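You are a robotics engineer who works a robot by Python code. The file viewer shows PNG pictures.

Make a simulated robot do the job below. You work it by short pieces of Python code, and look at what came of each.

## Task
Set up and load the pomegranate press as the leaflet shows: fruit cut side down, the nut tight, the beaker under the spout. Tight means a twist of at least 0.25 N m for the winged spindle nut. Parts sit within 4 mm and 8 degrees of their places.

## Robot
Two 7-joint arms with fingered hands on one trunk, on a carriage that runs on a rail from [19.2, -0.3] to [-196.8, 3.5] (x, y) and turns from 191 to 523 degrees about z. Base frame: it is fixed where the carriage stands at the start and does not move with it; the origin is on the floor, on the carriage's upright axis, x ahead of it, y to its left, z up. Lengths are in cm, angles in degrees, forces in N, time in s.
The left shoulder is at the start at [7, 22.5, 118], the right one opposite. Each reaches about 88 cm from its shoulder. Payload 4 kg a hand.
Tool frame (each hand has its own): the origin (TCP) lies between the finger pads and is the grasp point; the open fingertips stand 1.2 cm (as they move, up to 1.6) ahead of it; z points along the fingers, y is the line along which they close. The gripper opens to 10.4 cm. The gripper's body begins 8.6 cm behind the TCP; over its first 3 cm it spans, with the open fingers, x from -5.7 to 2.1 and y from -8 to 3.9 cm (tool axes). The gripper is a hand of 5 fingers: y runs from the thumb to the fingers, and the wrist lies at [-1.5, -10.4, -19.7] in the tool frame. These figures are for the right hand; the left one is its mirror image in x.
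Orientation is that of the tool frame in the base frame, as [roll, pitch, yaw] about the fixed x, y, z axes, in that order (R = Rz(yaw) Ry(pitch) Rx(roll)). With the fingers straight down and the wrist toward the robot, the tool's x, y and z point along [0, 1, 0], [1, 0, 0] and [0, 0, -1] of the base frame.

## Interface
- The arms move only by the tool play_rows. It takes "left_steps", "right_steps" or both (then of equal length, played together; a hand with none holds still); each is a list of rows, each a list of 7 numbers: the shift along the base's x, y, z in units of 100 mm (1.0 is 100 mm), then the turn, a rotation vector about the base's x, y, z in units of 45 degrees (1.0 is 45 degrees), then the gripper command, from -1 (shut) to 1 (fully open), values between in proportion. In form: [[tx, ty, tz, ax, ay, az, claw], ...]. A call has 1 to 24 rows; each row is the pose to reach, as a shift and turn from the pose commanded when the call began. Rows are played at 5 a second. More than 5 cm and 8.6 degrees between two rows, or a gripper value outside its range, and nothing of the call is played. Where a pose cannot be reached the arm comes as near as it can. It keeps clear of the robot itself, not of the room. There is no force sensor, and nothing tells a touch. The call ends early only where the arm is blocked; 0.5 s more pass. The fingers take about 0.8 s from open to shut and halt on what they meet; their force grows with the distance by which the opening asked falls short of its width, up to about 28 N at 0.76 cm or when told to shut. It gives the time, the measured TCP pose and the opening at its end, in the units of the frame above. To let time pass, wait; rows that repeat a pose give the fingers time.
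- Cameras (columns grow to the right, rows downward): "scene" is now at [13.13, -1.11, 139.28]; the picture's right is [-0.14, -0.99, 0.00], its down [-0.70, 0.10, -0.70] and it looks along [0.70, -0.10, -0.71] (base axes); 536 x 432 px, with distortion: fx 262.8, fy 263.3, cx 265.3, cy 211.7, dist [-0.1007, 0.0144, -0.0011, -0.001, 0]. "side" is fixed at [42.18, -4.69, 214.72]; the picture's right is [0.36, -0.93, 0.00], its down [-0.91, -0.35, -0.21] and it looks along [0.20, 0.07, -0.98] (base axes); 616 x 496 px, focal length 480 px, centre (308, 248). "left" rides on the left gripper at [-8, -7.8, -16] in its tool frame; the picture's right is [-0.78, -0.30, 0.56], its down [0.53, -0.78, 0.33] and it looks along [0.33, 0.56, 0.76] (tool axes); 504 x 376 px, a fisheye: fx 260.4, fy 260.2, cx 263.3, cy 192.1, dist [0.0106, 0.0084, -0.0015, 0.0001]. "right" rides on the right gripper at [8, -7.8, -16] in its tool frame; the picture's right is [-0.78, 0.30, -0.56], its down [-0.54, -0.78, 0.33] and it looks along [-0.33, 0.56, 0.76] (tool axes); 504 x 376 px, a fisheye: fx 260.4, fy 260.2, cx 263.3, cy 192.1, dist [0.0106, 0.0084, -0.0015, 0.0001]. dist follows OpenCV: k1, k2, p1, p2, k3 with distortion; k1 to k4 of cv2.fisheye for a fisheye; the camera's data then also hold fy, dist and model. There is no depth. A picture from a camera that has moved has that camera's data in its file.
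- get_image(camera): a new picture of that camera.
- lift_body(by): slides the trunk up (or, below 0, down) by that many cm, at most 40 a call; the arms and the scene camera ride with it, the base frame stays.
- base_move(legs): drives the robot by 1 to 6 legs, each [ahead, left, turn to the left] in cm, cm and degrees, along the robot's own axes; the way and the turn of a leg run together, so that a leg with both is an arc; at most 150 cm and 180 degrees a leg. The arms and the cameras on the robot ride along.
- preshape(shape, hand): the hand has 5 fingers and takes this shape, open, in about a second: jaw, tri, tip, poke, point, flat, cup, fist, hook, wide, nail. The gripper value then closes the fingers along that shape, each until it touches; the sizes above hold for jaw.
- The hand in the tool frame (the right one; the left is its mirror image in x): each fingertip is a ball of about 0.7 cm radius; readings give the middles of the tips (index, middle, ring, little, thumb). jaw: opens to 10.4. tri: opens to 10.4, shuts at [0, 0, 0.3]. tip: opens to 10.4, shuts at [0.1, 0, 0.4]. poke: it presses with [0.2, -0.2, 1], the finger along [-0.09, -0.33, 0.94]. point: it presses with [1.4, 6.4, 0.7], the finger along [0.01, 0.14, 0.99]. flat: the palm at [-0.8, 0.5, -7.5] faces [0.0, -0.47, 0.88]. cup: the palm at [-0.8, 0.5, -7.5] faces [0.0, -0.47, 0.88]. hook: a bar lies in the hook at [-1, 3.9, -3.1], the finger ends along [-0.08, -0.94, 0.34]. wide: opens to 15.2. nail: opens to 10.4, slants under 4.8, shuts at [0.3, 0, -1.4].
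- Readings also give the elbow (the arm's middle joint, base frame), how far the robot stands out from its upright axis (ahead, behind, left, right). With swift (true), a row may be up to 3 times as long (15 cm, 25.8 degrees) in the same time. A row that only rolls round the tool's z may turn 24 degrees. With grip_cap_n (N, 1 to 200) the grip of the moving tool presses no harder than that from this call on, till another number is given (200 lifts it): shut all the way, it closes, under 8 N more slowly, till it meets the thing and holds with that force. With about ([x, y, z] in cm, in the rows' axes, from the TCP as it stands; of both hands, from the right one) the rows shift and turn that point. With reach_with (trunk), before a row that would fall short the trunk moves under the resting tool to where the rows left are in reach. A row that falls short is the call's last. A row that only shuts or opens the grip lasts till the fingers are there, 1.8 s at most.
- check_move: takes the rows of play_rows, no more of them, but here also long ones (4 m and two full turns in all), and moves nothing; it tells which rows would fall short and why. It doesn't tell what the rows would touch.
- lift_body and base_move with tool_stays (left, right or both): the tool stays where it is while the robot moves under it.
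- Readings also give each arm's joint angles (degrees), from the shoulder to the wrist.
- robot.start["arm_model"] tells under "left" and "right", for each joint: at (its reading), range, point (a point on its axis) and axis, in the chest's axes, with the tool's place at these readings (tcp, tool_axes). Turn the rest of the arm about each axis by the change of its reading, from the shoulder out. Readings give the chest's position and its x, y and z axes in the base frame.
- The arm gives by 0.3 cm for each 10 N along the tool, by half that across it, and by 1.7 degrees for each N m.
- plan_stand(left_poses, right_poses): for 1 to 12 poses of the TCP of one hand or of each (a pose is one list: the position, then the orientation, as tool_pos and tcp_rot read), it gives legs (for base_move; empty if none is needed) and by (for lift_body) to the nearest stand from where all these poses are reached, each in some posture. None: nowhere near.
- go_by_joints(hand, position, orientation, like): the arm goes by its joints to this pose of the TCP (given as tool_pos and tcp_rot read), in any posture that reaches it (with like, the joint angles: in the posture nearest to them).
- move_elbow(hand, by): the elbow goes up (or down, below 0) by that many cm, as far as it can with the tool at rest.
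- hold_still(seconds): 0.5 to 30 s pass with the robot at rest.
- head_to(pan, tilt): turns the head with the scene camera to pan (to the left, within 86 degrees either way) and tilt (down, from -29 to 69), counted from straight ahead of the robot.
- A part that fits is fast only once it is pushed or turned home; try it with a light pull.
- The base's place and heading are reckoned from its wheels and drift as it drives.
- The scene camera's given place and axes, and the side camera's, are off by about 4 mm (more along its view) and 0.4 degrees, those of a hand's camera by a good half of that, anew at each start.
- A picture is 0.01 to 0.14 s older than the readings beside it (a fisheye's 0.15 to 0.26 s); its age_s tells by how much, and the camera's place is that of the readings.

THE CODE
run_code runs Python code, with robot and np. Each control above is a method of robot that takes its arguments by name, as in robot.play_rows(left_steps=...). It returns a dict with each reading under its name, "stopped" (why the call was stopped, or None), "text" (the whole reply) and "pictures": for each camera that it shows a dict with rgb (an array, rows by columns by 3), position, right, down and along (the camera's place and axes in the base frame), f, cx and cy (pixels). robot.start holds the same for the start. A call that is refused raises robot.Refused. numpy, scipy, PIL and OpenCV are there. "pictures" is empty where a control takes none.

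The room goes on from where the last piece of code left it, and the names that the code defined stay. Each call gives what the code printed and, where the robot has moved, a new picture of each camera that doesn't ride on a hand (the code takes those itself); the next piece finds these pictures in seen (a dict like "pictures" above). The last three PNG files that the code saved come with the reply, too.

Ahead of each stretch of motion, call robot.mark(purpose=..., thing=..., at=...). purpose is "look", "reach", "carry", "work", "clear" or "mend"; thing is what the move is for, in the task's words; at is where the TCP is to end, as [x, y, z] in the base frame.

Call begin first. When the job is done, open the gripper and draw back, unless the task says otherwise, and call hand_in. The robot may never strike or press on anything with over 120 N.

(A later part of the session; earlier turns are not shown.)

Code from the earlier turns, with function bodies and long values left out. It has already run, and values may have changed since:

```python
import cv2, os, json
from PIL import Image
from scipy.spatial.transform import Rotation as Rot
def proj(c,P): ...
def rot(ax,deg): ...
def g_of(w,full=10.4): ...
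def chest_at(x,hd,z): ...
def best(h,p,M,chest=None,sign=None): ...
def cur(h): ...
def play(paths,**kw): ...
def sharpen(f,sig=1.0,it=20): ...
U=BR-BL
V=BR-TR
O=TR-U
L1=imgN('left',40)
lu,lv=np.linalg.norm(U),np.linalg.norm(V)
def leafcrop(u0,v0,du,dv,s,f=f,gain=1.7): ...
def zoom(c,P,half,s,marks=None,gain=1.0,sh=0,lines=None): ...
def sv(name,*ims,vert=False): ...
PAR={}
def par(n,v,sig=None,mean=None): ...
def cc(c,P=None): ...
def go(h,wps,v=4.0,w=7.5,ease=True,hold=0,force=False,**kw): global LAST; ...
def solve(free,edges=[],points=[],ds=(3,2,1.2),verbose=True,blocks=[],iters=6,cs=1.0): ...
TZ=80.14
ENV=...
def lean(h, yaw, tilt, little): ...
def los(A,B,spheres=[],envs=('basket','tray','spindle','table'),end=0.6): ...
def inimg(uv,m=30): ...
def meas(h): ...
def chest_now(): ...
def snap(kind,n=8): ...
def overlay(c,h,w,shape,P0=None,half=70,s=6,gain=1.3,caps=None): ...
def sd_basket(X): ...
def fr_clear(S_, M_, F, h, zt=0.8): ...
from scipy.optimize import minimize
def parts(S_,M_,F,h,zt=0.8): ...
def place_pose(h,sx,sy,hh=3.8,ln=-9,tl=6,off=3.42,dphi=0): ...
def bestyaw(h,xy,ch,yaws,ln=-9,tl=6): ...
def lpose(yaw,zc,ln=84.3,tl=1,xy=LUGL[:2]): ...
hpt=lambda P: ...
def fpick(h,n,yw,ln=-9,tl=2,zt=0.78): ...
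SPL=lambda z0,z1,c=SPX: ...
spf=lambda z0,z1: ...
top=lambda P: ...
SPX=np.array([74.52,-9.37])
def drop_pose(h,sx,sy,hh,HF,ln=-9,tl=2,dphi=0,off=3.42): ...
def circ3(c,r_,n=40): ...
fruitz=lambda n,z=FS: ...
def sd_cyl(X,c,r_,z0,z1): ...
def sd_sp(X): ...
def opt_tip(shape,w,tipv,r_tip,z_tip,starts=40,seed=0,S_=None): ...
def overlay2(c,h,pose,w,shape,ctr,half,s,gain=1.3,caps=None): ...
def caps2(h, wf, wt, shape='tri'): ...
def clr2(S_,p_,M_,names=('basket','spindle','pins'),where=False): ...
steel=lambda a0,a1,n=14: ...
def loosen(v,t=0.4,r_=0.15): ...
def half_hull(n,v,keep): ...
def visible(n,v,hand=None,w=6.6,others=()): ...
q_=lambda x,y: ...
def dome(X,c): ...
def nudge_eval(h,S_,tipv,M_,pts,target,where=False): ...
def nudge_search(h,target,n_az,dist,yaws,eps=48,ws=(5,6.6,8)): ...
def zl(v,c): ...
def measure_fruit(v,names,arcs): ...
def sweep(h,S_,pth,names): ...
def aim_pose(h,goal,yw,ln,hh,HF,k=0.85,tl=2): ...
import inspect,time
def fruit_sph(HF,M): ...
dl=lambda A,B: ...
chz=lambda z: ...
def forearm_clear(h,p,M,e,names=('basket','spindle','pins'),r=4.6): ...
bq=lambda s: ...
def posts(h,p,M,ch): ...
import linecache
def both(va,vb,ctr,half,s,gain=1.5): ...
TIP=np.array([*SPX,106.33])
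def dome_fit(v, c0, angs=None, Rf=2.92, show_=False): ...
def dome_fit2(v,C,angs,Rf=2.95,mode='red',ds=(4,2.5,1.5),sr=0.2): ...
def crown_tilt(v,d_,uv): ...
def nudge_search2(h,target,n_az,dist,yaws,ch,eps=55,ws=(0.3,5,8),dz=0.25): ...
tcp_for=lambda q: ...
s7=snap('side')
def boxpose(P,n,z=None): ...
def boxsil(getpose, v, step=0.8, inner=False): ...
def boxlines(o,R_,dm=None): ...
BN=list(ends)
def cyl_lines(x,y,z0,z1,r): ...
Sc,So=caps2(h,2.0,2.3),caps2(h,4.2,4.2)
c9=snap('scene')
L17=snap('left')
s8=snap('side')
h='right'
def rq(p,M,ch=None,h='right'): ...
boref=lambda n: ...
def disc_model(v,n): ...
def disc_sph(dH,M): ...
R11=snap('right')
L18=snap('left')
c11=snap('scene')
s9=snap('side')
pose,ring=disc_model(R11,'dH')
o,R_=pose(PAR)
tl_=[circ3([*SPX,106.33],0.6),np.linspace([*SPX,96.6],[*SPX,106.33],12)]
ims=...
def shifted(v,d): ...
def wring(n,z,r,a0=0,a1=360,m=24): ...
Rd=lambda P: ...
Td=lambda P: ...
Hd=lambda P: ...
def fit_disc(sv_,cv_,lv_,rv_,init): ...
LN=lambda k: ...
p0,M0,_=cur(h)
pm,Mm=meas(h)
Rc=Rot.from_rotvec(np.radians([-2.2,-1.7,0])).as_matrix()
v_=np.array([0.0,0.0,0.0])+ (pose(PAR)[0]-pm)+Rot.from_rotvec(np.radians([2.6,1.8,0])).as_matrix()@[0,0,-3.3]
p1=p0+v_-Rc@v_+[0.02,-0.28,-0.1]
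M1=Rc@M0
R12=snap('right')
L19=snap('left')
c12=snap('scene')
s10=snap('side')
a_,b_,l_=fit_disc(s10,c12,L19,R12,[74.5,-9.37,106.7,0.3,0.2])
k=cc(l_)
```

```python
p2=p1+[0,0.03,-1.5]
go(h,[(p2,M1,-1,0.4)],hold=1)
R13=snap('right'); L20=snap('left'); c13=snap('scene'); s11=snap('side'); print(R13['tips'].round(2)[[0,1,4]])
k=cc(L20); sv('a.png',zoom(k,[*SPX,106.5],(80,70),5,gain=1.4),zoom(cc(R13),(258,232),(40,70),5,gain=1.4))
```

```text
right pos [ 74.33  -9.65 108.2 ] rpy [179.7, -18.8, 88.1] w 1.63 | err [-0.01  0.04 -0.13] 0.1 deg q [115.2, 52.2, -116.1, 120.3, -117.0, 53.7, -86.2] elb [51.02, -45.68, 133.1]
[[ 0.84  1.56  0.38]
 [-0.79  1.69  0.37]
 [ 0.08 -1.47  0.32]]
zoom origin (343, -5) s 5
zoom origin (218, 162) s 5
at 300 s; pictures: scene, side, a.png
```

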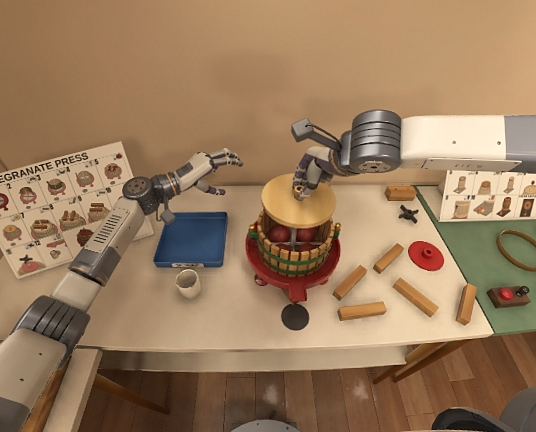

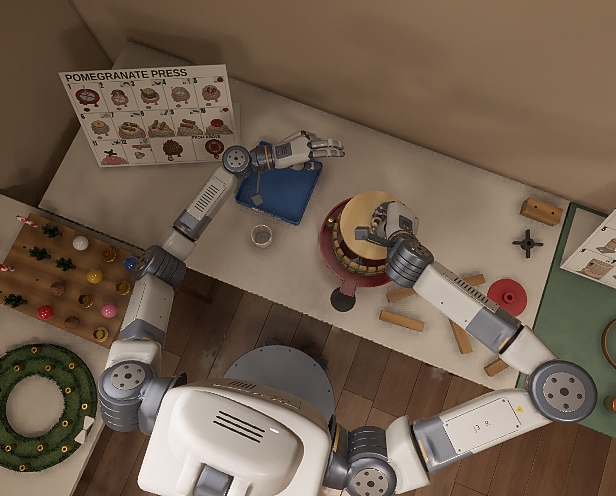

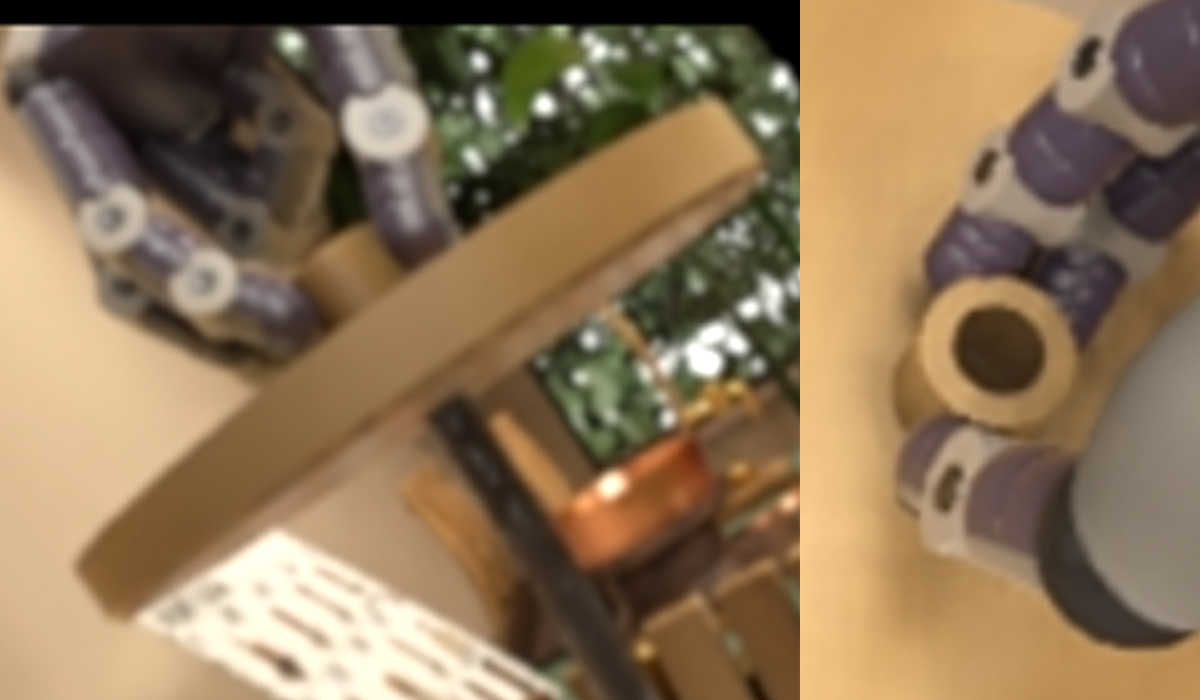

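```python
M2=rot('x',1.2)@M1
p3=np.array([p2[0]+0.02,p2[1]-0.02,99.6])
go(h,[(np.array([*p3[:2],103.0]),M1,-1,1.6),(p3,M2,-1,1.0)],hold=1)
R14=snap('right'); L21=snap('left'); print(R14['tips'].round(2)[[0,1,4]])
sv('a.png',cv2.resize(R14['rgb'],None,fx=2,fy=2,interpolation=cv2.INTER_CUBIC))
k=cc(L21); sv('b.png',zoom(k,[*SPX,103],(80,80),5,gain=1.4),zoom(cc(R14),(258,232),(40,70),5,gain=1.4))
```

```text
right pos [74.42 -9.83 99.46] rpy [179.9, -19.8, 88.0] w 1.52 | err [ 0.06 -0.12 -0.14] 0.3 deg q [102.6, 51.6, -118.6, 119.1, -134.2, 48.5, -77.1] elb [52.27, -45.08, 128.49]
[[ 0.84  1.56  0.38]
 [-0.95  1.52  0.4 ]
 [ 0.01 -1.66  0.35]]
zoom origin (364, 15) s 5
zoom origin (218, 162) s 5
at 302 s; pictures: scene, side, a.png, b.png
```

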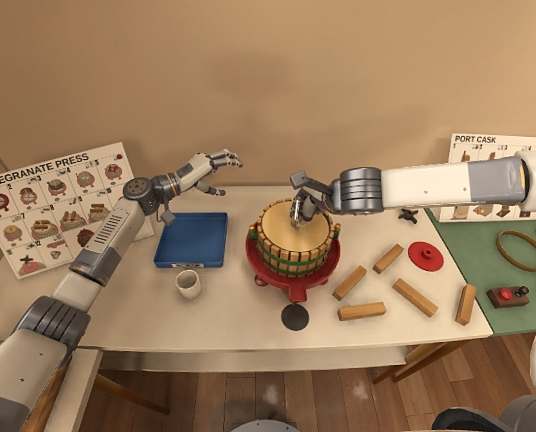

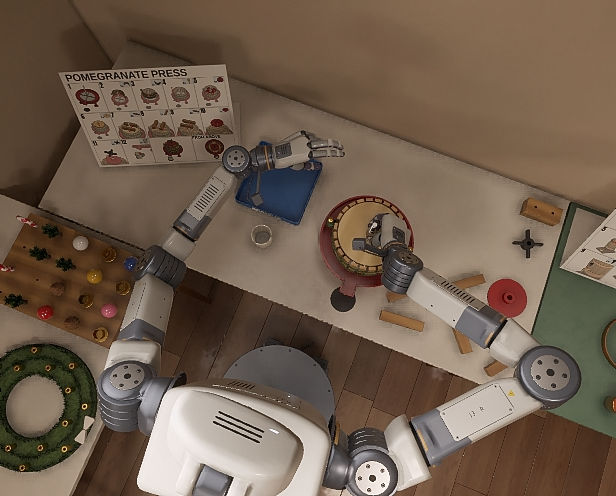

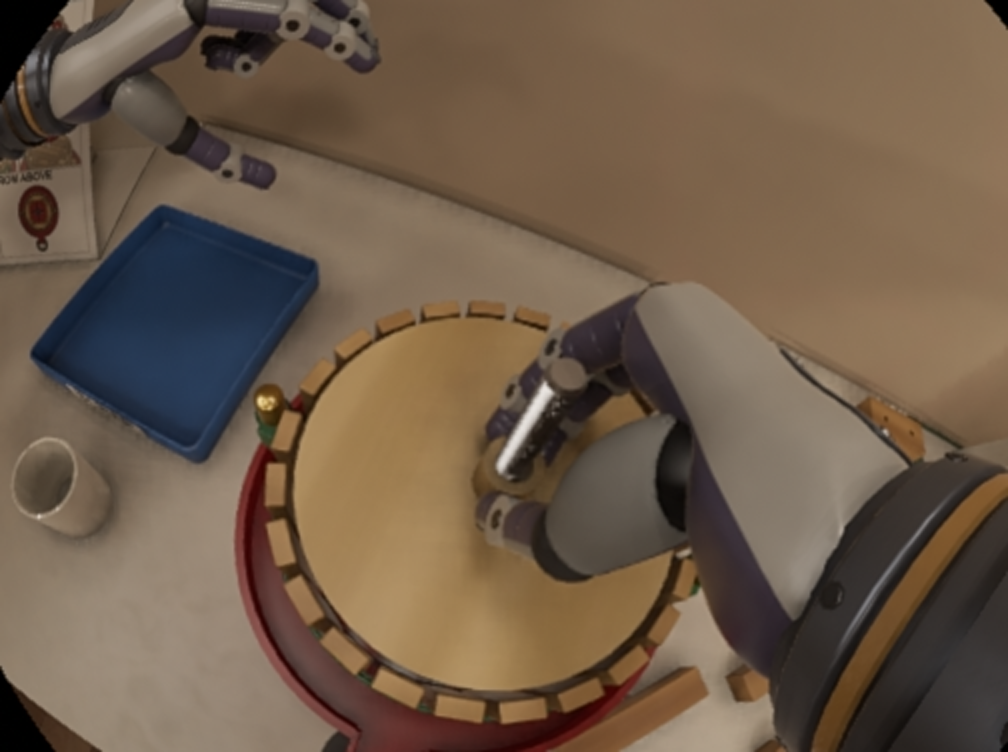

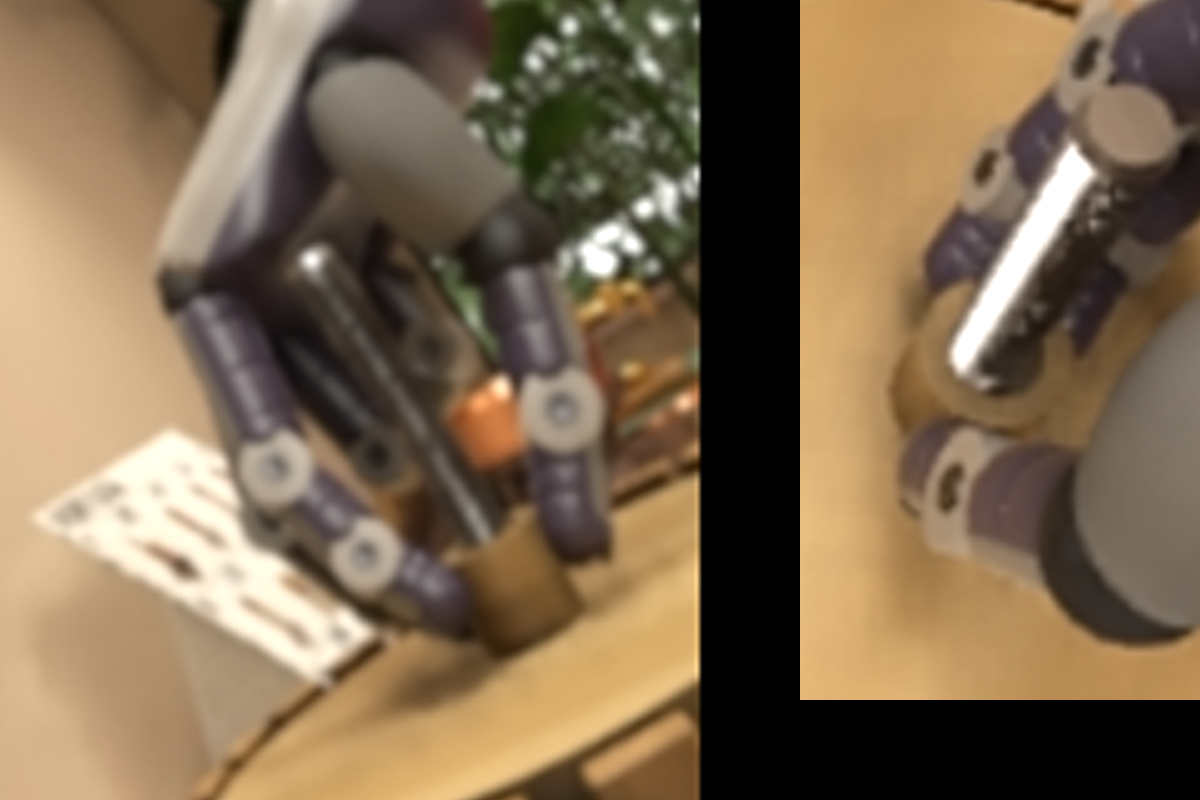

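```python
M3=rot('x',2.2)@M1; p4=np.array([p3[0]-0.02,p3[1]+0.03,95.5])
print(clr2(Sc,p4,M3,where=True))
go(h,[(np.array([*p4[:2],96.4]),M3,-1,1.2),(p4,M3,-1,0.4)],hold=1)
R15=snap('right'); L22=snap('left'); c14=snap('scene'); s12=snap('side'); print(R15['tips'].round(2)[[0,1,4]])
sv('a.png',cv2.resize(R15['rgb'],None,fx=2,fy=2,interpolation=cv2.INTER_CUBIC))
k=cc(L22); sv('b.png',zoom(k,[*SPX,103],(80,80),5,gain=1.4),zoom(cc(R15),(258,232),(40,70),5,gain=1.4))
```

```text
{'basket': (1.56, [-4.3, 0.8, -5.9]), 'spindle': (0.39, [0.8, 1.7, 0.4]), 'pins': (3.33, [-4.2, 0.6, -5.4])}
right pos [74.48 -9.58 95.52] rpy [179.9, -20.7, 88.0] w 1.52 | err [0.14 0.1  0.02] 0.4 deg q [97.1, 50.8, -119.4, 117.0, -141.7, 45.8, -72.8] elb [52.78, -44.95, 126.4]
[[ 0.84  1.56  0.38]
 [-0.95  1.52  0.4 ]
 [ 0.01 -1.66  0.35]]
zoom origin (364, 16) s 5
zoom origin (218, 162) s 5
at 304 s; pictures: scene, side, a.png, b.png
```

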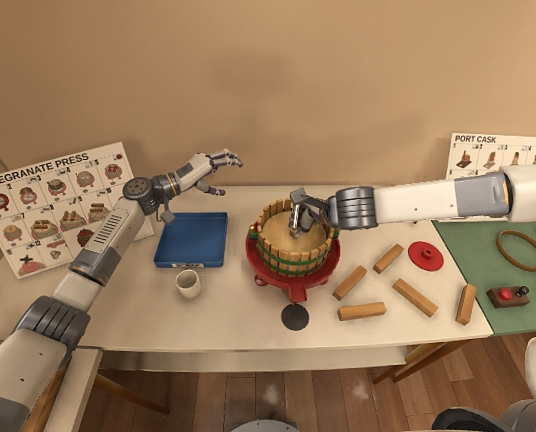

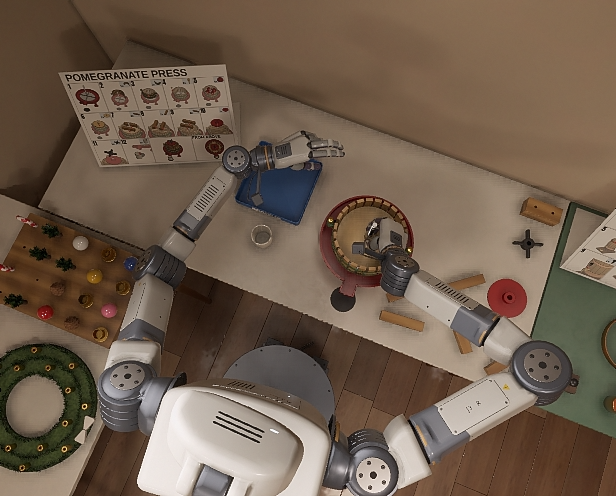

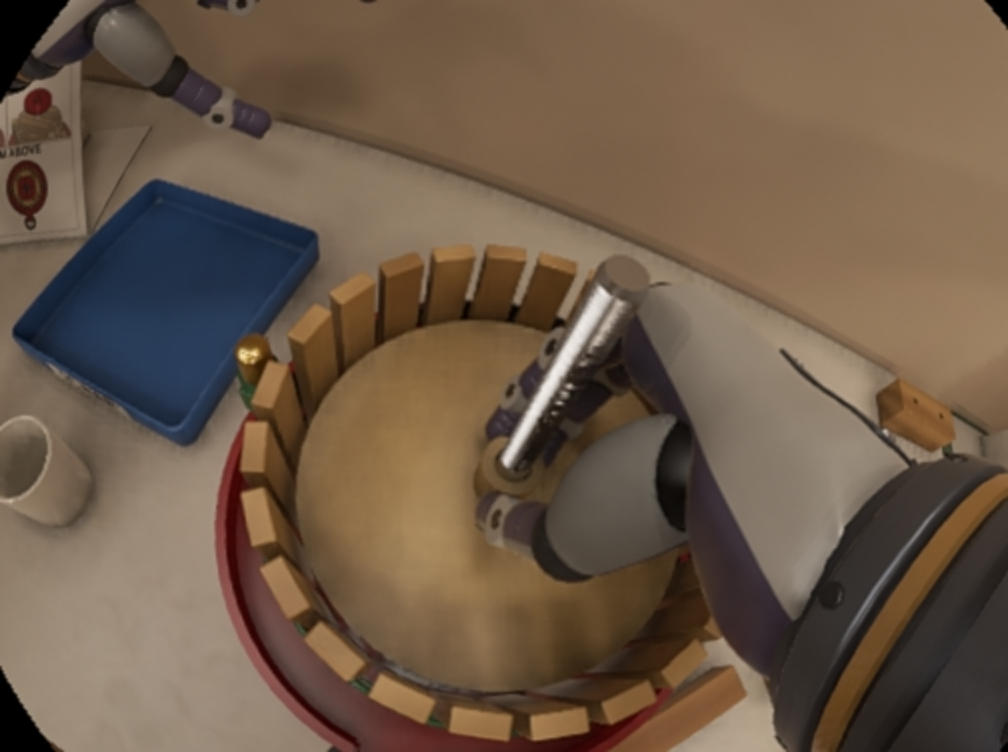

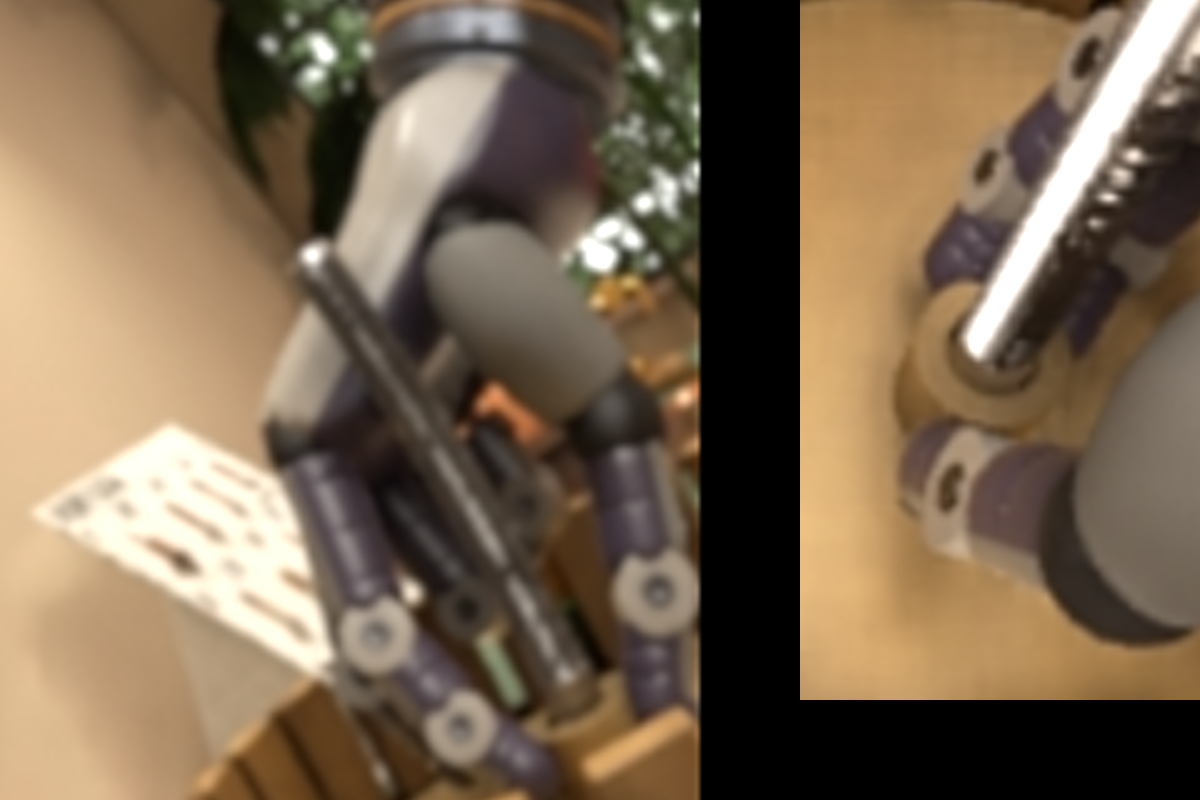

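```python
p5=p4+[-0.05,-0.04,-0.12]; g36=g_of(3.8)
play({h:[(p5,M3,-1),(p5,M3,g36),(p5,M3,g36),(p5,M3,g36)]})
R16=snap('right'); L23=snap('left'); c15=snap('scene'); s13=snap('side'); print(R16['tips'].round(2)[[0,1,4]])
par('dw',[*SPX,92.3,0,0],[.3,.3,.6,3,3]); PAR['dg']=np.array([8.14,1.38,3.33]); par('dg',PAR['dg'],[.02,.05,.05])
for v in(R15,R16):
    solve(['dw'],[(v,wring('dw',Td,Rd,5,110,24),'bright'),(v,wring('dw',Td,Rd,120,200,16),'bright')],ds=(3,2,1.2))
k=cc(R16); sv('a.png',zoom(k,(250,250),(125,120),4,gain=1.3,lines=[wring('dw',*x_)(PAR,k)[0] for x_ in((Hd,1.2),(Td,Rd,0,359,60))]))
```

```text
right pos [74.37 -9.7  95.44] rpy [179.9, -20.7, 88.0] w 3.72 | err [0.08 0.02 0.06] 0.4 deg q [96.9, 51.0, -119.5, 117.1, -142.0, 45.8, -72.7] elb [52.64, -44.64, 126.25]
[[ 0.85  2.68  0.37]
 [-0.93  2.64  0.43]
 [-0.04 -2.72  0.3 ]]
dw [74.57 -9.49 92.54  0.35 -0.35] +- [0.02 0.04 0.16 1.01 0.98]
edges Ri230:24/0.17 Ri230:14/0.21
dw [74.57 -9.47 92.4   0.48 -1.55] +- [0.02 0.03 0.15 1.05 0.98]
edges Ri234:24/0.09 Ri234:13/0.15
zoom origin (125, 130) s 4
at 306 s; pictures: scene, side, a.png
```

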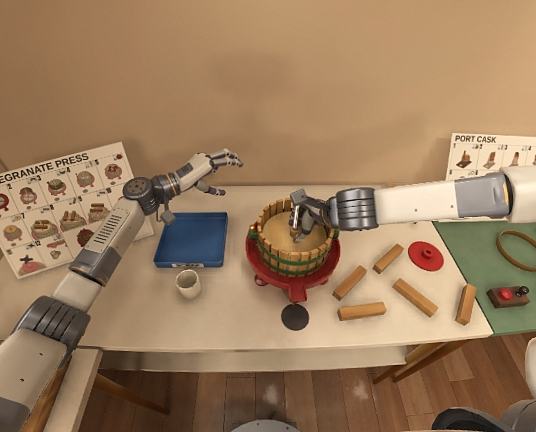

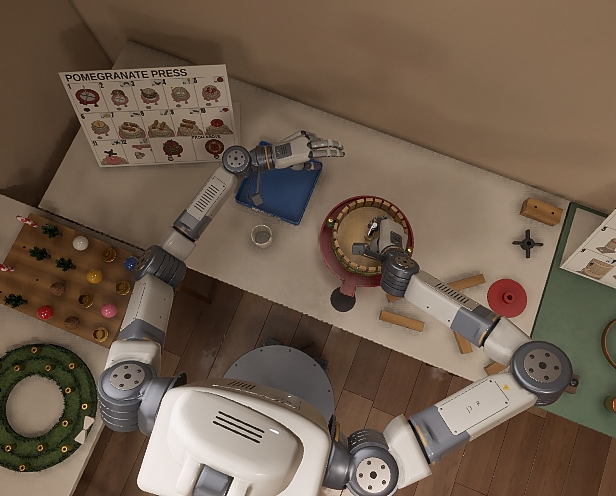

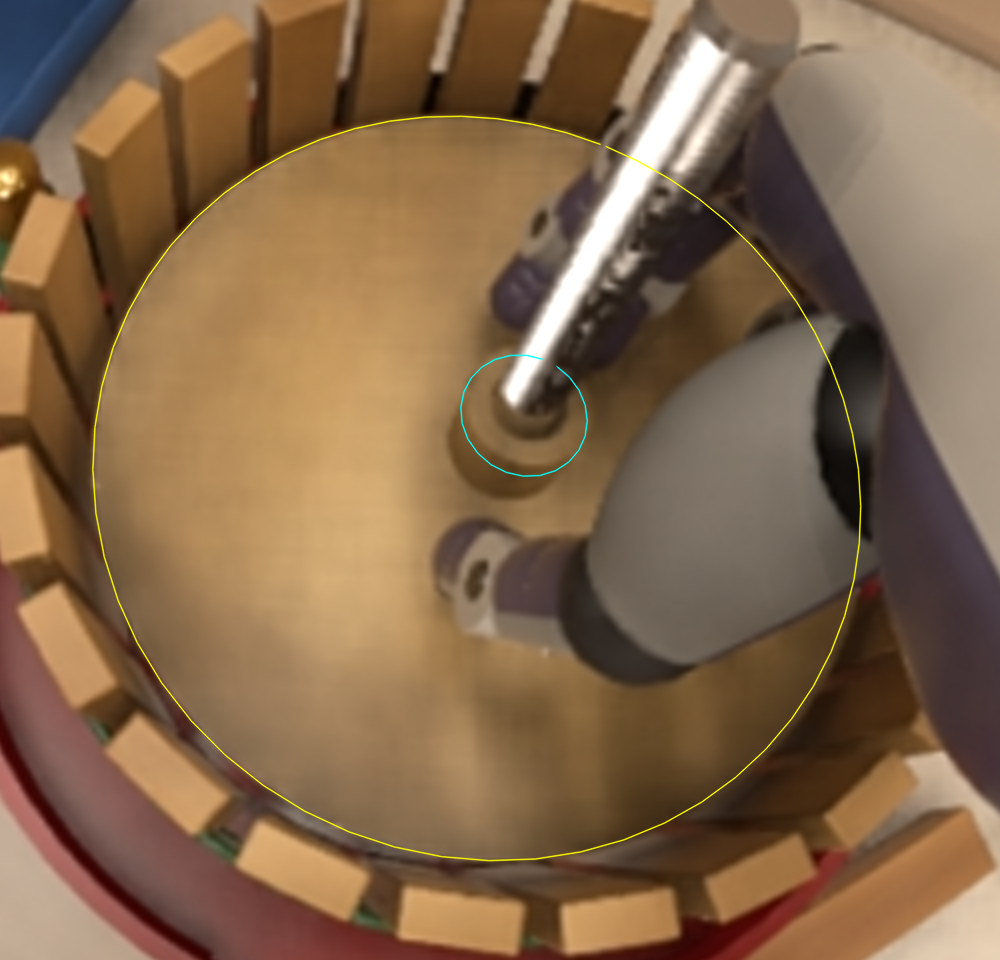

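```python
import re
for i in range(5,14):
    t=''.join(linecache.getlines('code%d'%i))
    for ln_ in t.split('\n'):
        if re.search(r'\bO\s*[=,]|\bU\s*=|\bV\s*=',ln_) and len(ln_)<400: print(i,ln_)
print(O if isinstance(O,np.ndarray) else type(O), U if isinstance(U,np.ndarray) else type(U), V if isinstance(V,np.ndarray) else type(V),lu,lv)
```

```text
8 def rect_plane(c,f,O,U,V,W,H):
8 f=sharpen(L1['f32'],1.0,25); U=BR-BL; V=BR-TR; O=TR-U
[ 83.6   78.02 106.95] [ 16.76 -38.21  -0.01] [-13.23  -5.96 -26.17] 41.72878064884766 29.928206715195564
at 306 s; pictures: none, as the robot has not moved
```

```python
fL=sharpen(L1['f32'],1.0,60)
Image.fromarray(leafcrop(8.5,12,32.5,8.8,45,f=fL)).save('a.png')
Image.fromarray(leafcrop(0.5,20.5,41,9,36,f=fL)).save('b.png')
```

```text
at 306 s; pictures: a.png, b.png
```

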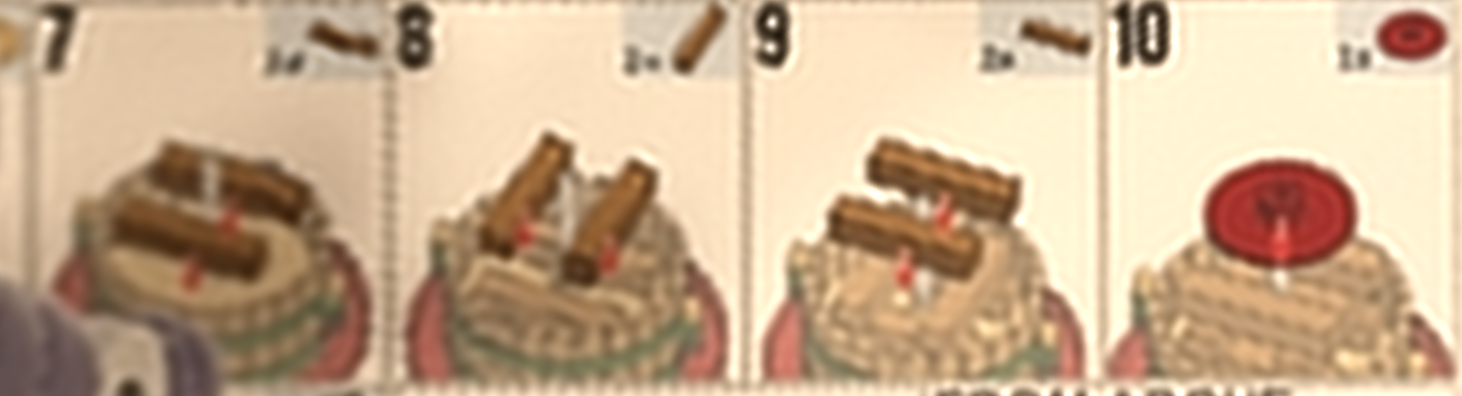

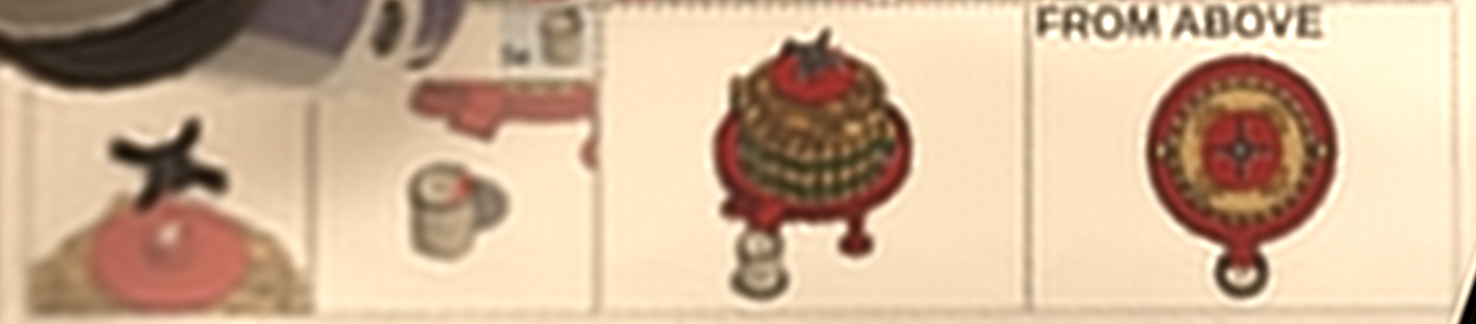

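```python
f0=sharpen(L1['f32'],0.6,60)
P7,P8,P9=[leafcrop(u0,13.8,8.2,7,120,f=f0,gain=1.6) for u0 in(9.0,17.0,25.0)]
Image.fromarray(P7).save('a.png'); Image.fromarray(P8).save('b.png'); Image.fromarray(P9).save('c.png')
```

```text
at 306 s; pictures: a.png, b.png, c.png
```

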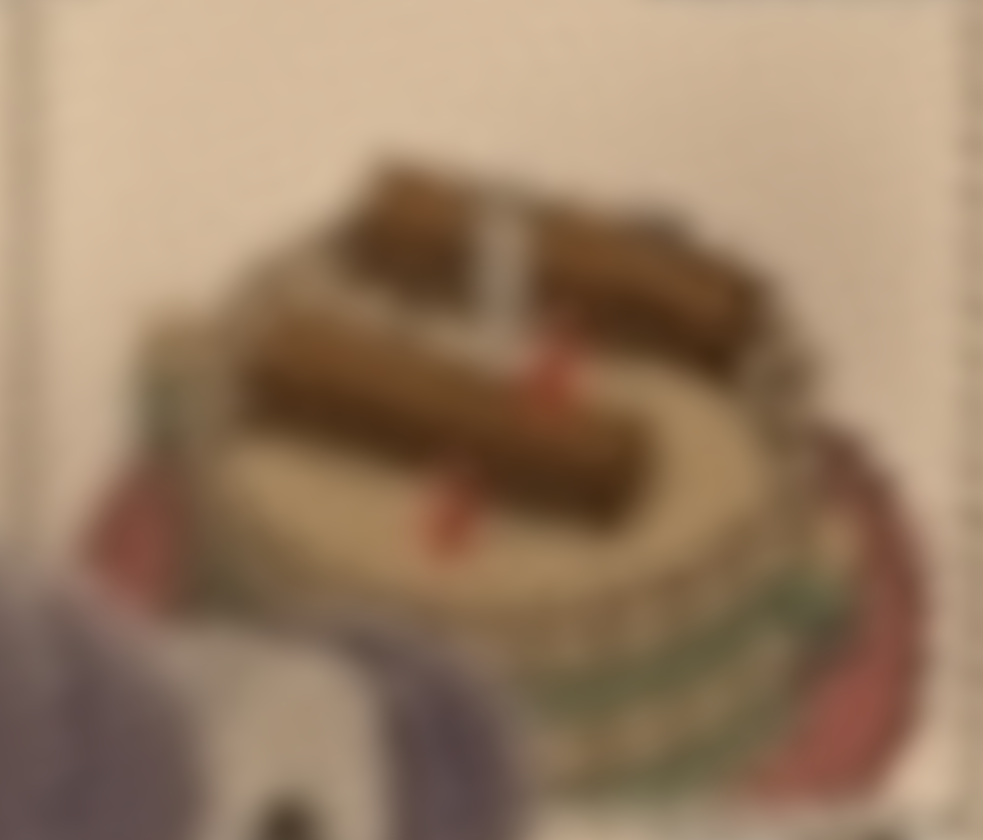

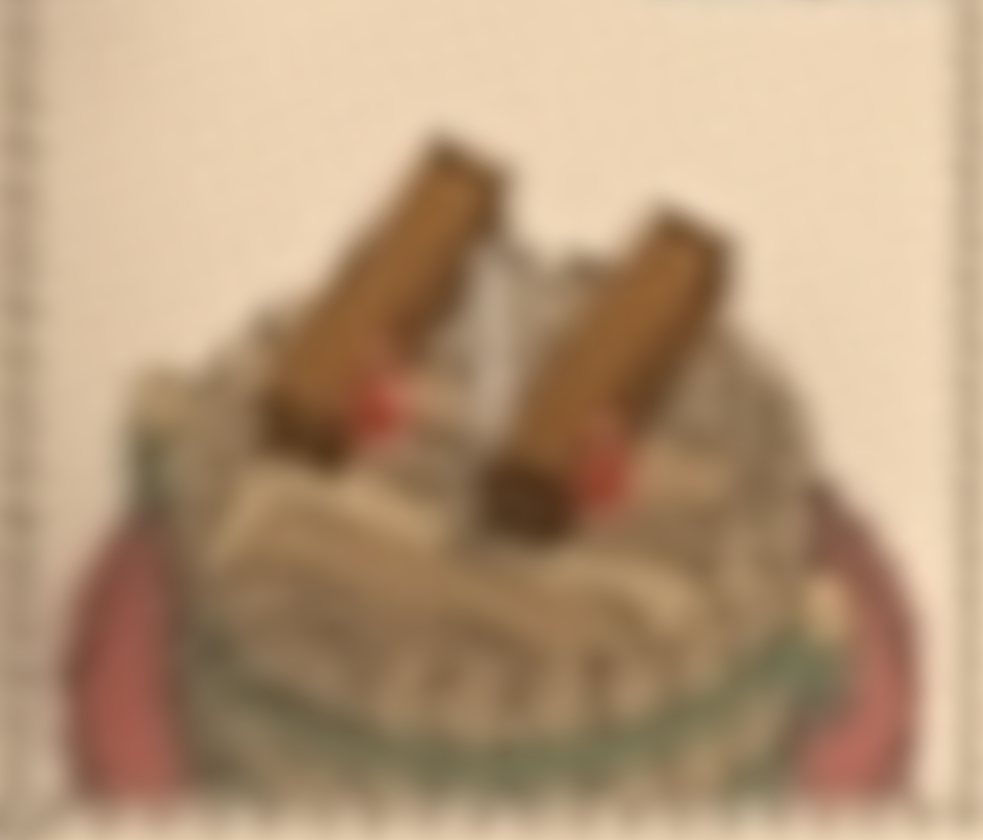

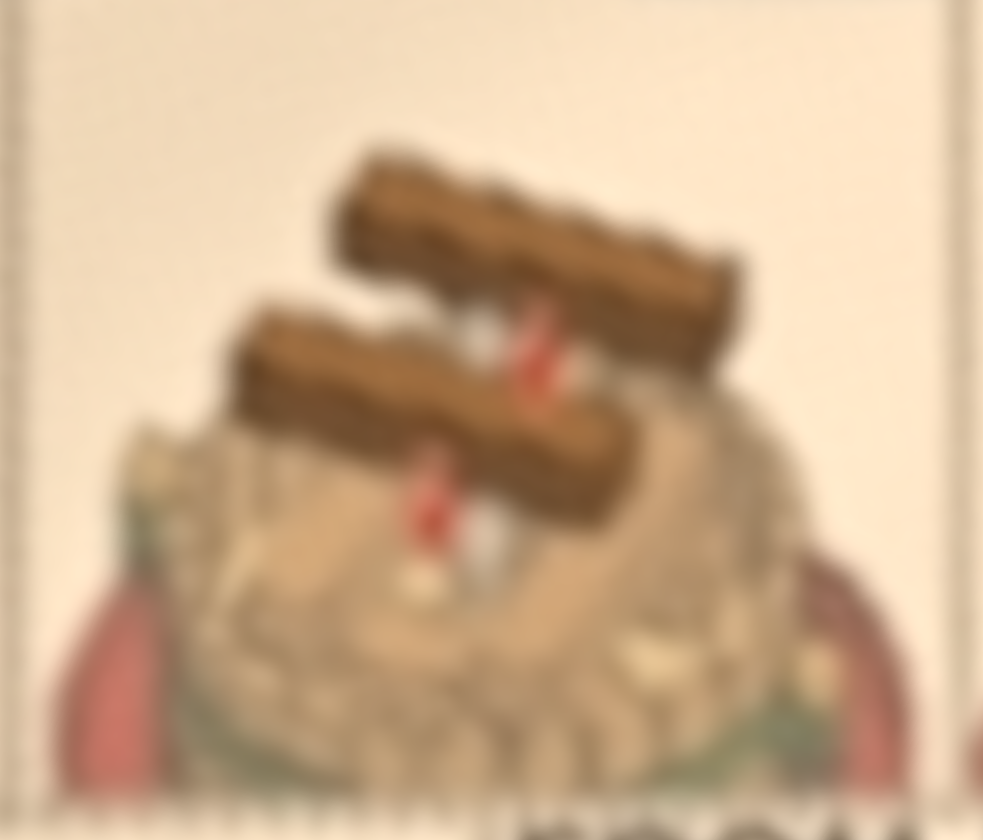

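```python
BL_,BW,BH=11.9,2.55,2.35; ZD=93.7; DB=3.56
def sdb(X,c,yaw,dm=(11.9,2.55,2.35)):
    q=np.abs((X-c)@rot('z',yaw))-np.array(dm)/2; return np.linalg.norm(np.maximum(q,0),axis=1)+np.minimum(q.max(1),0)
def sdc(X,c,r,z0,z1):
    a_=np.hypot(X[:,0]-c[0],X[:,1]-c[1])-r; b_=np.maximum(X[:,2]-z1,z0-X[:,2]); return np.hypot(np.maximum(a_,0),np.maximum(b_,0))+np.minimum(np.maximum(a_,b_),0)
ENV['hub']=lambda X:sdc(X,SPX,1.2,92,95.7); ENV['disc']=lambda X:sdc(X,SPX,8.14,92.3,ZD); ENV.pop('fA',None)
SLOT={'1F':(DB,0,0,90),'1N':(-DB,0,0,90),'2L':(0,DB,1,0),'2R':(0,-DB,1,0),'3F':(DB,0,2,90),'3N':(-DB,0,2,90)}
slotc=lambda n:np.array([SPX[0]+SLOT[n][0],SPX[1]+SLOT[n][1],ZD+BH*(SLOT[n][2]+.5)])
TG=np.array([0,0,0.36])
def bpose(h,c,yw,d,L_,tl,hg):
    # c: block centre; d: grasp offset toward the little-finger side; hg: tip height over the block's middle
    M=lean(h,yw,tl,L_); s=1 if h=='left' else -1; u=np.array([np.cos(np.radians(yw+90*s)),np.sin(np.radians(yw+90*s)),0])
    return c+d*u+[0,0,hg]-M@TG,M
def beval(h,n,yw,x,others,wo=1.1,where=False):
    d,L_,tl,hg=x; p,M=bpose(h,slotc(n),yw,d,L_,tl,hg); worst=(9,)
    for S_,dzs in((CS[h][0],(0,2,4,6,8)),(CS[h][1],(0,2,4))):
        X0=S_[:,:3]@M.T+p
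        for dz in dzs:
            X=X0+[0,0,dz]; D={e:ENV[e](X) for e in('basket','spindle','hub','disc','pins')}
            if dz==0:
                for o_ in others: D[o_]=sdb(X,slotc(o_),SLOT[o_][3])
            for e,d_ in D.items():
                d_=d_-S_[:,3]; i=d_.argmin()
                if d_[i]<worst[0]: worst=(float(d_[i]),e,S_[i,:3].round(1).tolist(),dz)
    return worst if where else worst[0]
CS={hh_:(caps2(hh_,BW-.3,BW-.3),caps2(hh_,BW+1.0,BW+1.0)) for hh_ in('left','right')}
OTH={'1F':['1N'],'1N':['1F'],'2L':['1F','1N','2R'],'2R':['1F','1N','2L'],'3F':['2L','2R','3N'],'3N':['2L','2R','3F']}
def bopt(h,n,yw,lam=0.06):
    f_=lambda x:-min(beval(h,n,yw,x,OTH[n]),1.1)+lam*abs(x[0])+0.004*abs(x[1])+0.008*abs(x[2])+5*max(x[3]-0.45,0)+5*max(-0.1-x[3],0)+max(abs(x[2])-10,0)
    rs=[minimize(f_,x0,method='Nelder-Mead',options=dict(xatol=.05,fatol=.005,maxfev=160,initial_simplex=np.array(x0)+np.vstack([np.zeros(4),np.diag([.8,6,5,.2])]))) for x0 in([2,8,0,.3],[0,20,0,.3])]
    return min(rs,key=lambda r_:r_.fun).x
t0=time.time()
for n,hh_,yw in[('1F','right',0),('1N','right',0),('2L','right',-90),('2R','right',-90),('2L','left',-90),('2R','left',-90),('3F','right',0),('3N','right',0)]:
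    x=bopt(hh_,n,yw); p,M=bpose(hh_,slotc(n),yw,*x)
    print(n,hh_,yw,x.round(2),beval(hh_,n,yw,x,OTH[n],where=True),rq(p,M,h=hh_),(rq(p+[0,0,7],M,h=hh_) or [None])[0])
print(time.time()-t0)
```

```text
1F right 0 [ 1.75  3.95 10.    0.45] (-0.1846782526941808, 'spindle', [0.1, -2.6, -6.6], 0) (15, [104, 40, -129, 114, -148, 57, -70], [56, -40, 130]) 25
1N right 0 [ 3.25  0.33 -9.01  0.45] (0.5392930755452745, 'hub', [0.8, 2.9, -0.5], 0) (26, [101, 46, -117, 117, -122, 65, -92], [55, -43, 128]) 25
2L right -90 [ 2.92  5.03 -0.03  0.45] (0.859620255830054, 'spindle', [0.9, 3.2, -1.5], 0) (21, [108, 8, -126, 91, -81, 94, -8], [60, -22, 134]) 19
2R right -90 [ 1.79 13.09  7.73  0.45] (0.7458858133730457, 'basket', [-1.0, 3.2, -0.5], 0) (16, [109, 13, -131, 99, -91, 96, -2], [60, -25, 134]) 15
2L left -90 [ 2.84  6.68 -0.11  0.45] (0.829273207274871, 'spindle', [-0.8, 3.1, -1.0], 0) (25, [84, 2, -92, 52, 120, -65, -53], [57, 25, 121]) 25
2R left -90 [ 1.81 11.65  8.28  0.45] (0.7321062532949378, 'basket', [1.0, 3.2, -0.5], 0) (15, [80, -7, -89, 39, 127, -65, -58], [57, 20, 119]) 17
3F right 0 [3.33 0.02 1.42 0.45] (0.9701346143972466, '2R', [0.8, 1.8, 0.4], 0) (32, [99, 46, -109, 111, -128, 67, -96], [55, -43, 128]) 32
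3N right 0 [3.33 0.66 1.43 0.45] (0.9793650863510032, '2R', [-1.0, 1.8, 0.4], 0) (18, [112, 46, -125, 126, -131, 66, -81], [53, -43, 133]) 17
10.725615978240967
at 306 s; pictures: none, as the robot has not moved
```

```python
def grid(h,n,yw,hg,ds=(0,1,1.5,2,2.5,3,3.5,4),Ls=(-4,0,4,8,12,16,20,24,28),ts=(-6,0,5,10,15),top=5):
    res=[(beval(h,n,yw,(d,L_,tl,hg),OTH[n],where=True),d,L_,tl) for d in ds for L_ in Ls for tl in ts]
    res.sort(key=lambda r_:-r_[0][0]); 
    for r_ in res[:top]: print(n,hg,r_)
for hg in(0.45,0.9,1.4): grid('right','1F',0,hg)
grid('right','1N',0,0.45,ts=(-12,-8,-4,0,4))
```

```text
1F 0.45 ((0.06571735500197884, 'basket', [-1.0, 4.1, -1.8], 0), 2, 4, 15)
1F 0.45 ((-0.03621568181488355, 'basket', [-1.0, 4.1, -1.8], 0), 2, 8, 15)
1F 0.45 ((-0.09909698081154517, 'hub', [0.0, -2.7, -0.3], 0), 1.5, 16, 15)
1F 0.45 ((-0.11715208074439976, 'spindle', [0.4, -0.5, -9.6], 0), 2.5, 0, 15)
1F 0.45 ((-0.12371275132782678, 'basket', [-1.0, 4.1, -1.8], 0), 2.5, 4, 15)
1F 0.9 ((0.15286038563934568, 'basket', [-1.0, 3.8, -1.4], 0), 2, 8, 15)
1F 0.9 ((0.07366863539922908, 'spindle', [0.4, -0.5, -9.6], 0), 2, 4, 15)
1F 0.9 ((0.07059738355284761, 'basket', [-1.0, 3.8, -1.4], 0), 2, 12, 15)
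1F 0.9 ((0.03321697087487918, 'basket', [-1.0, 3.8, -1.4], 0), 2.5, 4, 15)
1F 0.9 ((-0.02919135042348897, 'basket', [-1.0, 4.1, -1.8], 0), 2, 16, 15)
1F 1.4 ((0.3597958261710532, 'basket', [-1.0, 3.5, -1.0], 0), 2, 8, 15)
1F 1.4 ((0.27915271738444947, 'basket', [-1.0, 3.8, -1.4], 0), 2, 12, 15)
1F 1.4 ((0.2187369926164886, 'basket', [-1.0, 3.5, -1.0], 0), 2.5, 4, 15)
1F 1.4 ((0.1723652220180586, 'basket', [-1.0, 3.8, -1.4], 0), 2, 16, 15)
1F 1.4 ((0.14290778173496266, 'basket', [-1.0, 3.5, -1.0], 0), 2.5, 8, 15)
1N 0.45 ((0.43699549461030207, 'hub', [0.8, 2.9, -0.5], 0), 3, 8, -8)
1N 0.45 ((0.4112926611966935, 'disc', [0.8, 2.5, 0.4], 0), 3.5, 0, -12)
1N 0.45 ((0.3795026938775866, 'basket', [0.0, -3.2, -2.1], 0), 3.5, 0, -8)
1N 0.45 ((0.3660827465222064, 'disc', [-1.0, 2.5, 0.4], 0), 3.5, 4, -12)
1N 0.45 ((0.36460144083632984, 'hub', [0.8, 2.9, -0.5], 0), 3, 4, -8)
at 306 s; pictures: none, as the robot has not moved
```

```python
CS0=dict(CS)
for shp in('tri','tip'):
    CS['right']=(caps2('right',BW-.35,BW-.35,shp),caps2('right',BW+0.5,BW+0.5,shp)); TG=np.array([0.15 if shp=='tip' else 0,0,0.36])
    print(shp)
    for hg in(0.5,0.9): grid('right','1F',0,hg,ds=(1.5,1.8,2.1,2.4,2.7,3.0),Ls=(0,3,6,9,12,15),ts=(0,5,8,11,14),top=3)
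CS=CS0; TG=np.array([0,0,0.36])
for yw in(180,):
    x=bopt('right','1F',yw); p,M=bpose('right',slotc('1F'),yw,*x); print(x,beval('right','1F',yw,x,OTH['1F'],where=True),[best('right',p,M,chest_at(18.6,hd,124),0) for hd in(6,20,30)])
    x=bopt('left','1F',yw); p,M=bpose('left',slotc('1F'),yw,*x); print(x,beval('left','1F',yw,x,OTH['1F'],where=True),[best('left',p,M,chest_at(18.6,hd,124),0) for hd in(6,-10,-25)])
```

```text
tri
1F 0.5 ((0.07487903995320244, 'hub', [0.0, -2.7, -0.9], 0), 1.8, 6, 14)
1F 0.5 ((0.07077977355536036, 'basket', [-1.0, 4.0, -1.8], 0), 1.8, 9, 14)
1F 0.5 ((0.02823247751822322, 'spindle', [0.3, -1.4, -10.1], 0), 2.1, 3, 14)
1F 0.9 ((0.22266869714466808, 'basket', [-1.0, 4.0, -1.8], 0), 2.1, 6, 14)
1F 0.9 ((0.20075225606384406, 'hub', [0.0, -2.5, -0.3], 0), 1.8, 9, 14)
1F 0.9 ((0.1693103503822856, 'hub', [0.0, -2.5, -0.3], 0), 1.8, 6, 14)
tip
1F 0.5 ((0.7255457619212489, 'basket', [0.5, 3.3, -2.0], 0), 2.7, 3, 8)
1F 0.5 ((0.6899378514072309, 'basket', [-2.6, 1.6, -3.4], 0), 2.4, 6, 8)
1F 0.5 ((0.6353101147850595, 'disc', [0.0, -2.3, 0.2], 0), 2.7, 3, 11)
1F 0.9 ((0.9163390841093986, 'disc', [0.0, -2.3, 0.2], 0), 3.0, 3, 14)
1F 0.9 ((0.915412316405341, 'basket', [0.4, 3.1, -1.5], 0), 2.7, 6, 11)
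1F 0.9 ((0.9083043403893669, 'disc', [0.0, -2.3, 0.2], 0), 2.7, 6, 14)
[  3.21   0.1  -10.     0.45] (0.4817666504367665, 'basket', [0.0, -3.2, -2.1], 0) [(np.float64(24.2), array([  96.,   13., -120.,   57.,  130.,  -91., -139.]), array([ 62., -24., 127.])), (np.float64(28.0), array([  99.,   38., -118.,   76.,  -56.,   87.,   50.]), array([ 66., -28., 127.])), (np.float64(28.3), array([ 101.,   56., -118.,   86.,  -60.,   87.,   54.]), array([ 67., -29., 127.]))]
[ 3.22  0.19 -9.96  0.44] (0.48448910185220784, 'basket', [-0.0, -3.2, -2.1], 0) [None, (np.float64(9.0), array([ 83., -14., -88.,  16., -78., 105.,  42.]), array([ 59.,   5., 120.])), (np.float64(28.6), array([  96.,   18., -118.,   58.,  -48.,   86.,   55.]), array([ 68.,  11., 126.]))]
at 306 s; pictures: none, as the robot has not moved
```

```python
def rq2(p,M,ch=None,h='right'):
    s=[x for x in posts(h,p,M,ch or chest_now()) if x[1][6]<110]; return bq(s)
for n in BN:
    for yw in((PAR[n][2]+90+180)%360-180,(PAR[n][2]-90+180)%360-180):
        p,M=bpose('right',np.array([*PAR[n][:2],TZ+BH/2]),yw,3,2,0,0.3); print(n,round(yw),rq2(p,M),(rq2(p+[0,0,21],M) or [None])[0],clr2(CS['right'][1],p,M,('basket','tray','pins','spout')))
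for yw in range(0,-181,-30):
    M=lean('right',yw,0,3); print(yw,[(rq2(np.array(q,float),M) or [None])[0] for q in((66,-30,103),(72,-24,104),(78,-18,104),(80,-10,104),(78,-6,96))])
views={k_:v for k_,v in globals().items() if isinstance(v,dict) and 'rgb' in v and 'kind' in v and 'position' in v and not k_.startswith('_') and k_ not in('k','v','a_','b_','l_','c')}
seen_=[]
for k_,v in views.items():
    kk=cc(v); q=np.array([65.,-9,81.5]); uv=proj(kk,q)[0]; d_=q-kk['position']
    if v['kind'] in('left','right') and inimg(uv,10) and d_@kk['along']>0 and los(kk['position'],q,[],envs=('tray','spout'))>0: seen_.append((k_,kk['position'].round().tolist(),uv.round().tolist()))
print(seen_)
```

```text
b1 40 (10, [90, 68, -133, 104, -115, 12, -162], [45, -52, 123]) None {'basket': 5.27, 'tray': 2.47, 'pins': 4.98, 'spout': 14.76}
b1 -140 (23, [83, 34, -120, 88, -84, 91, 20], [58, -37, 120]) 14 {'basket': -3.82, 'tray': -0.7, 'pins': 0.23, 'spout': 5.56}
b2 4 None None {'basket': 11.97, 'tray': 9.03, 'pins': 13.61, 'spout': 14.8}
b2 -176 (30, [77, 47, -113, 96, -75, 84, 48], [54, -43, 118]) 19 {'basket': -0.26, 'tray': 2.58, 'pins': 1.81, 'spout': 6.05}
b3 37 (8, [93, 66, -139, 76, -18, 21, 104], [46, -51, 124]) None {'basket': 19.25, 'tray': 16.2, 'pins': 17.88, 'spout': 28.37}
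b3 -143 (23, [82, 41, -121, 67, -86, 91, -3], [56, -40, 120]) 10 {'basket': 6.32, 'tray': 7.76, 'pins': 5.56, 'spout': 20.72}
b4 -53 (3, [60, 86, -107, 121, -160, 68, -54], [35, -55, 122]) 6 {'basket': 15.53, 'tray': 15.13, 'pins': 16.08, 'spout': 20.74}
b4 127 (36, [72, 66, -106, 72, -54, 78, 53], [45, -51, 119]) 18 {'basket': 17.2, 'tray': 13.99, 'pins': 15.89, 'spout': 23.3}
b5 50 (61, [-4, 85, -34, 65, -31, 53, 79], [32, -56, 120]) 43 {'basket': 36.11, 'tray': 33.01, 'pins': 35.06, 'spout': 42.33}
b5 -130 (26, [62, 81, -100, 98, -116, 88, -17], [37, -55, 121]) 1 {'basket': 23.78, 'tray': 22.8, 'pins': 22.8, 'spout': 30.32}
0 [10, 19, 31, 38, 32]
-30 [7, 18, 32, 33, 31]
-60 [12, 20, 24, 24, 25]
-90 [14, 15, 18, 18, 20]
-120 [11, 13, 13, 11, 15]
-150 [11, 11, 8, 4, 9]
-180 [13, 13, 9, 3, 10]
[('k2', [-8.0, -8.0, -16.0], [260.0, 357.0]), ('k1', [-8.0, -8.0, -16.0], [260.0, 357.0]), ('TL', [-8.0, -8.0, -16.0], [260.0, 358.0]), ('r22', [49.0, 29.0, 95.0], [438.0, 277.0]), ('r23', [47.0, 25.0, 119.0], [293.0, 353.0]), ('r50', [52.0, 14.0, 108.0], [278.0, 268.0]), ('r51', [53.0, 14.0, 96.0], [351.0, 262.0]), ('r52', [53.0, 14.0, 96.0], [352.0, 263.0]), ('r53', [52.0, 14.0, 99.0], [328.0, 263.0])]
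at 306 s; pictures: none, as the robot has not moved
```

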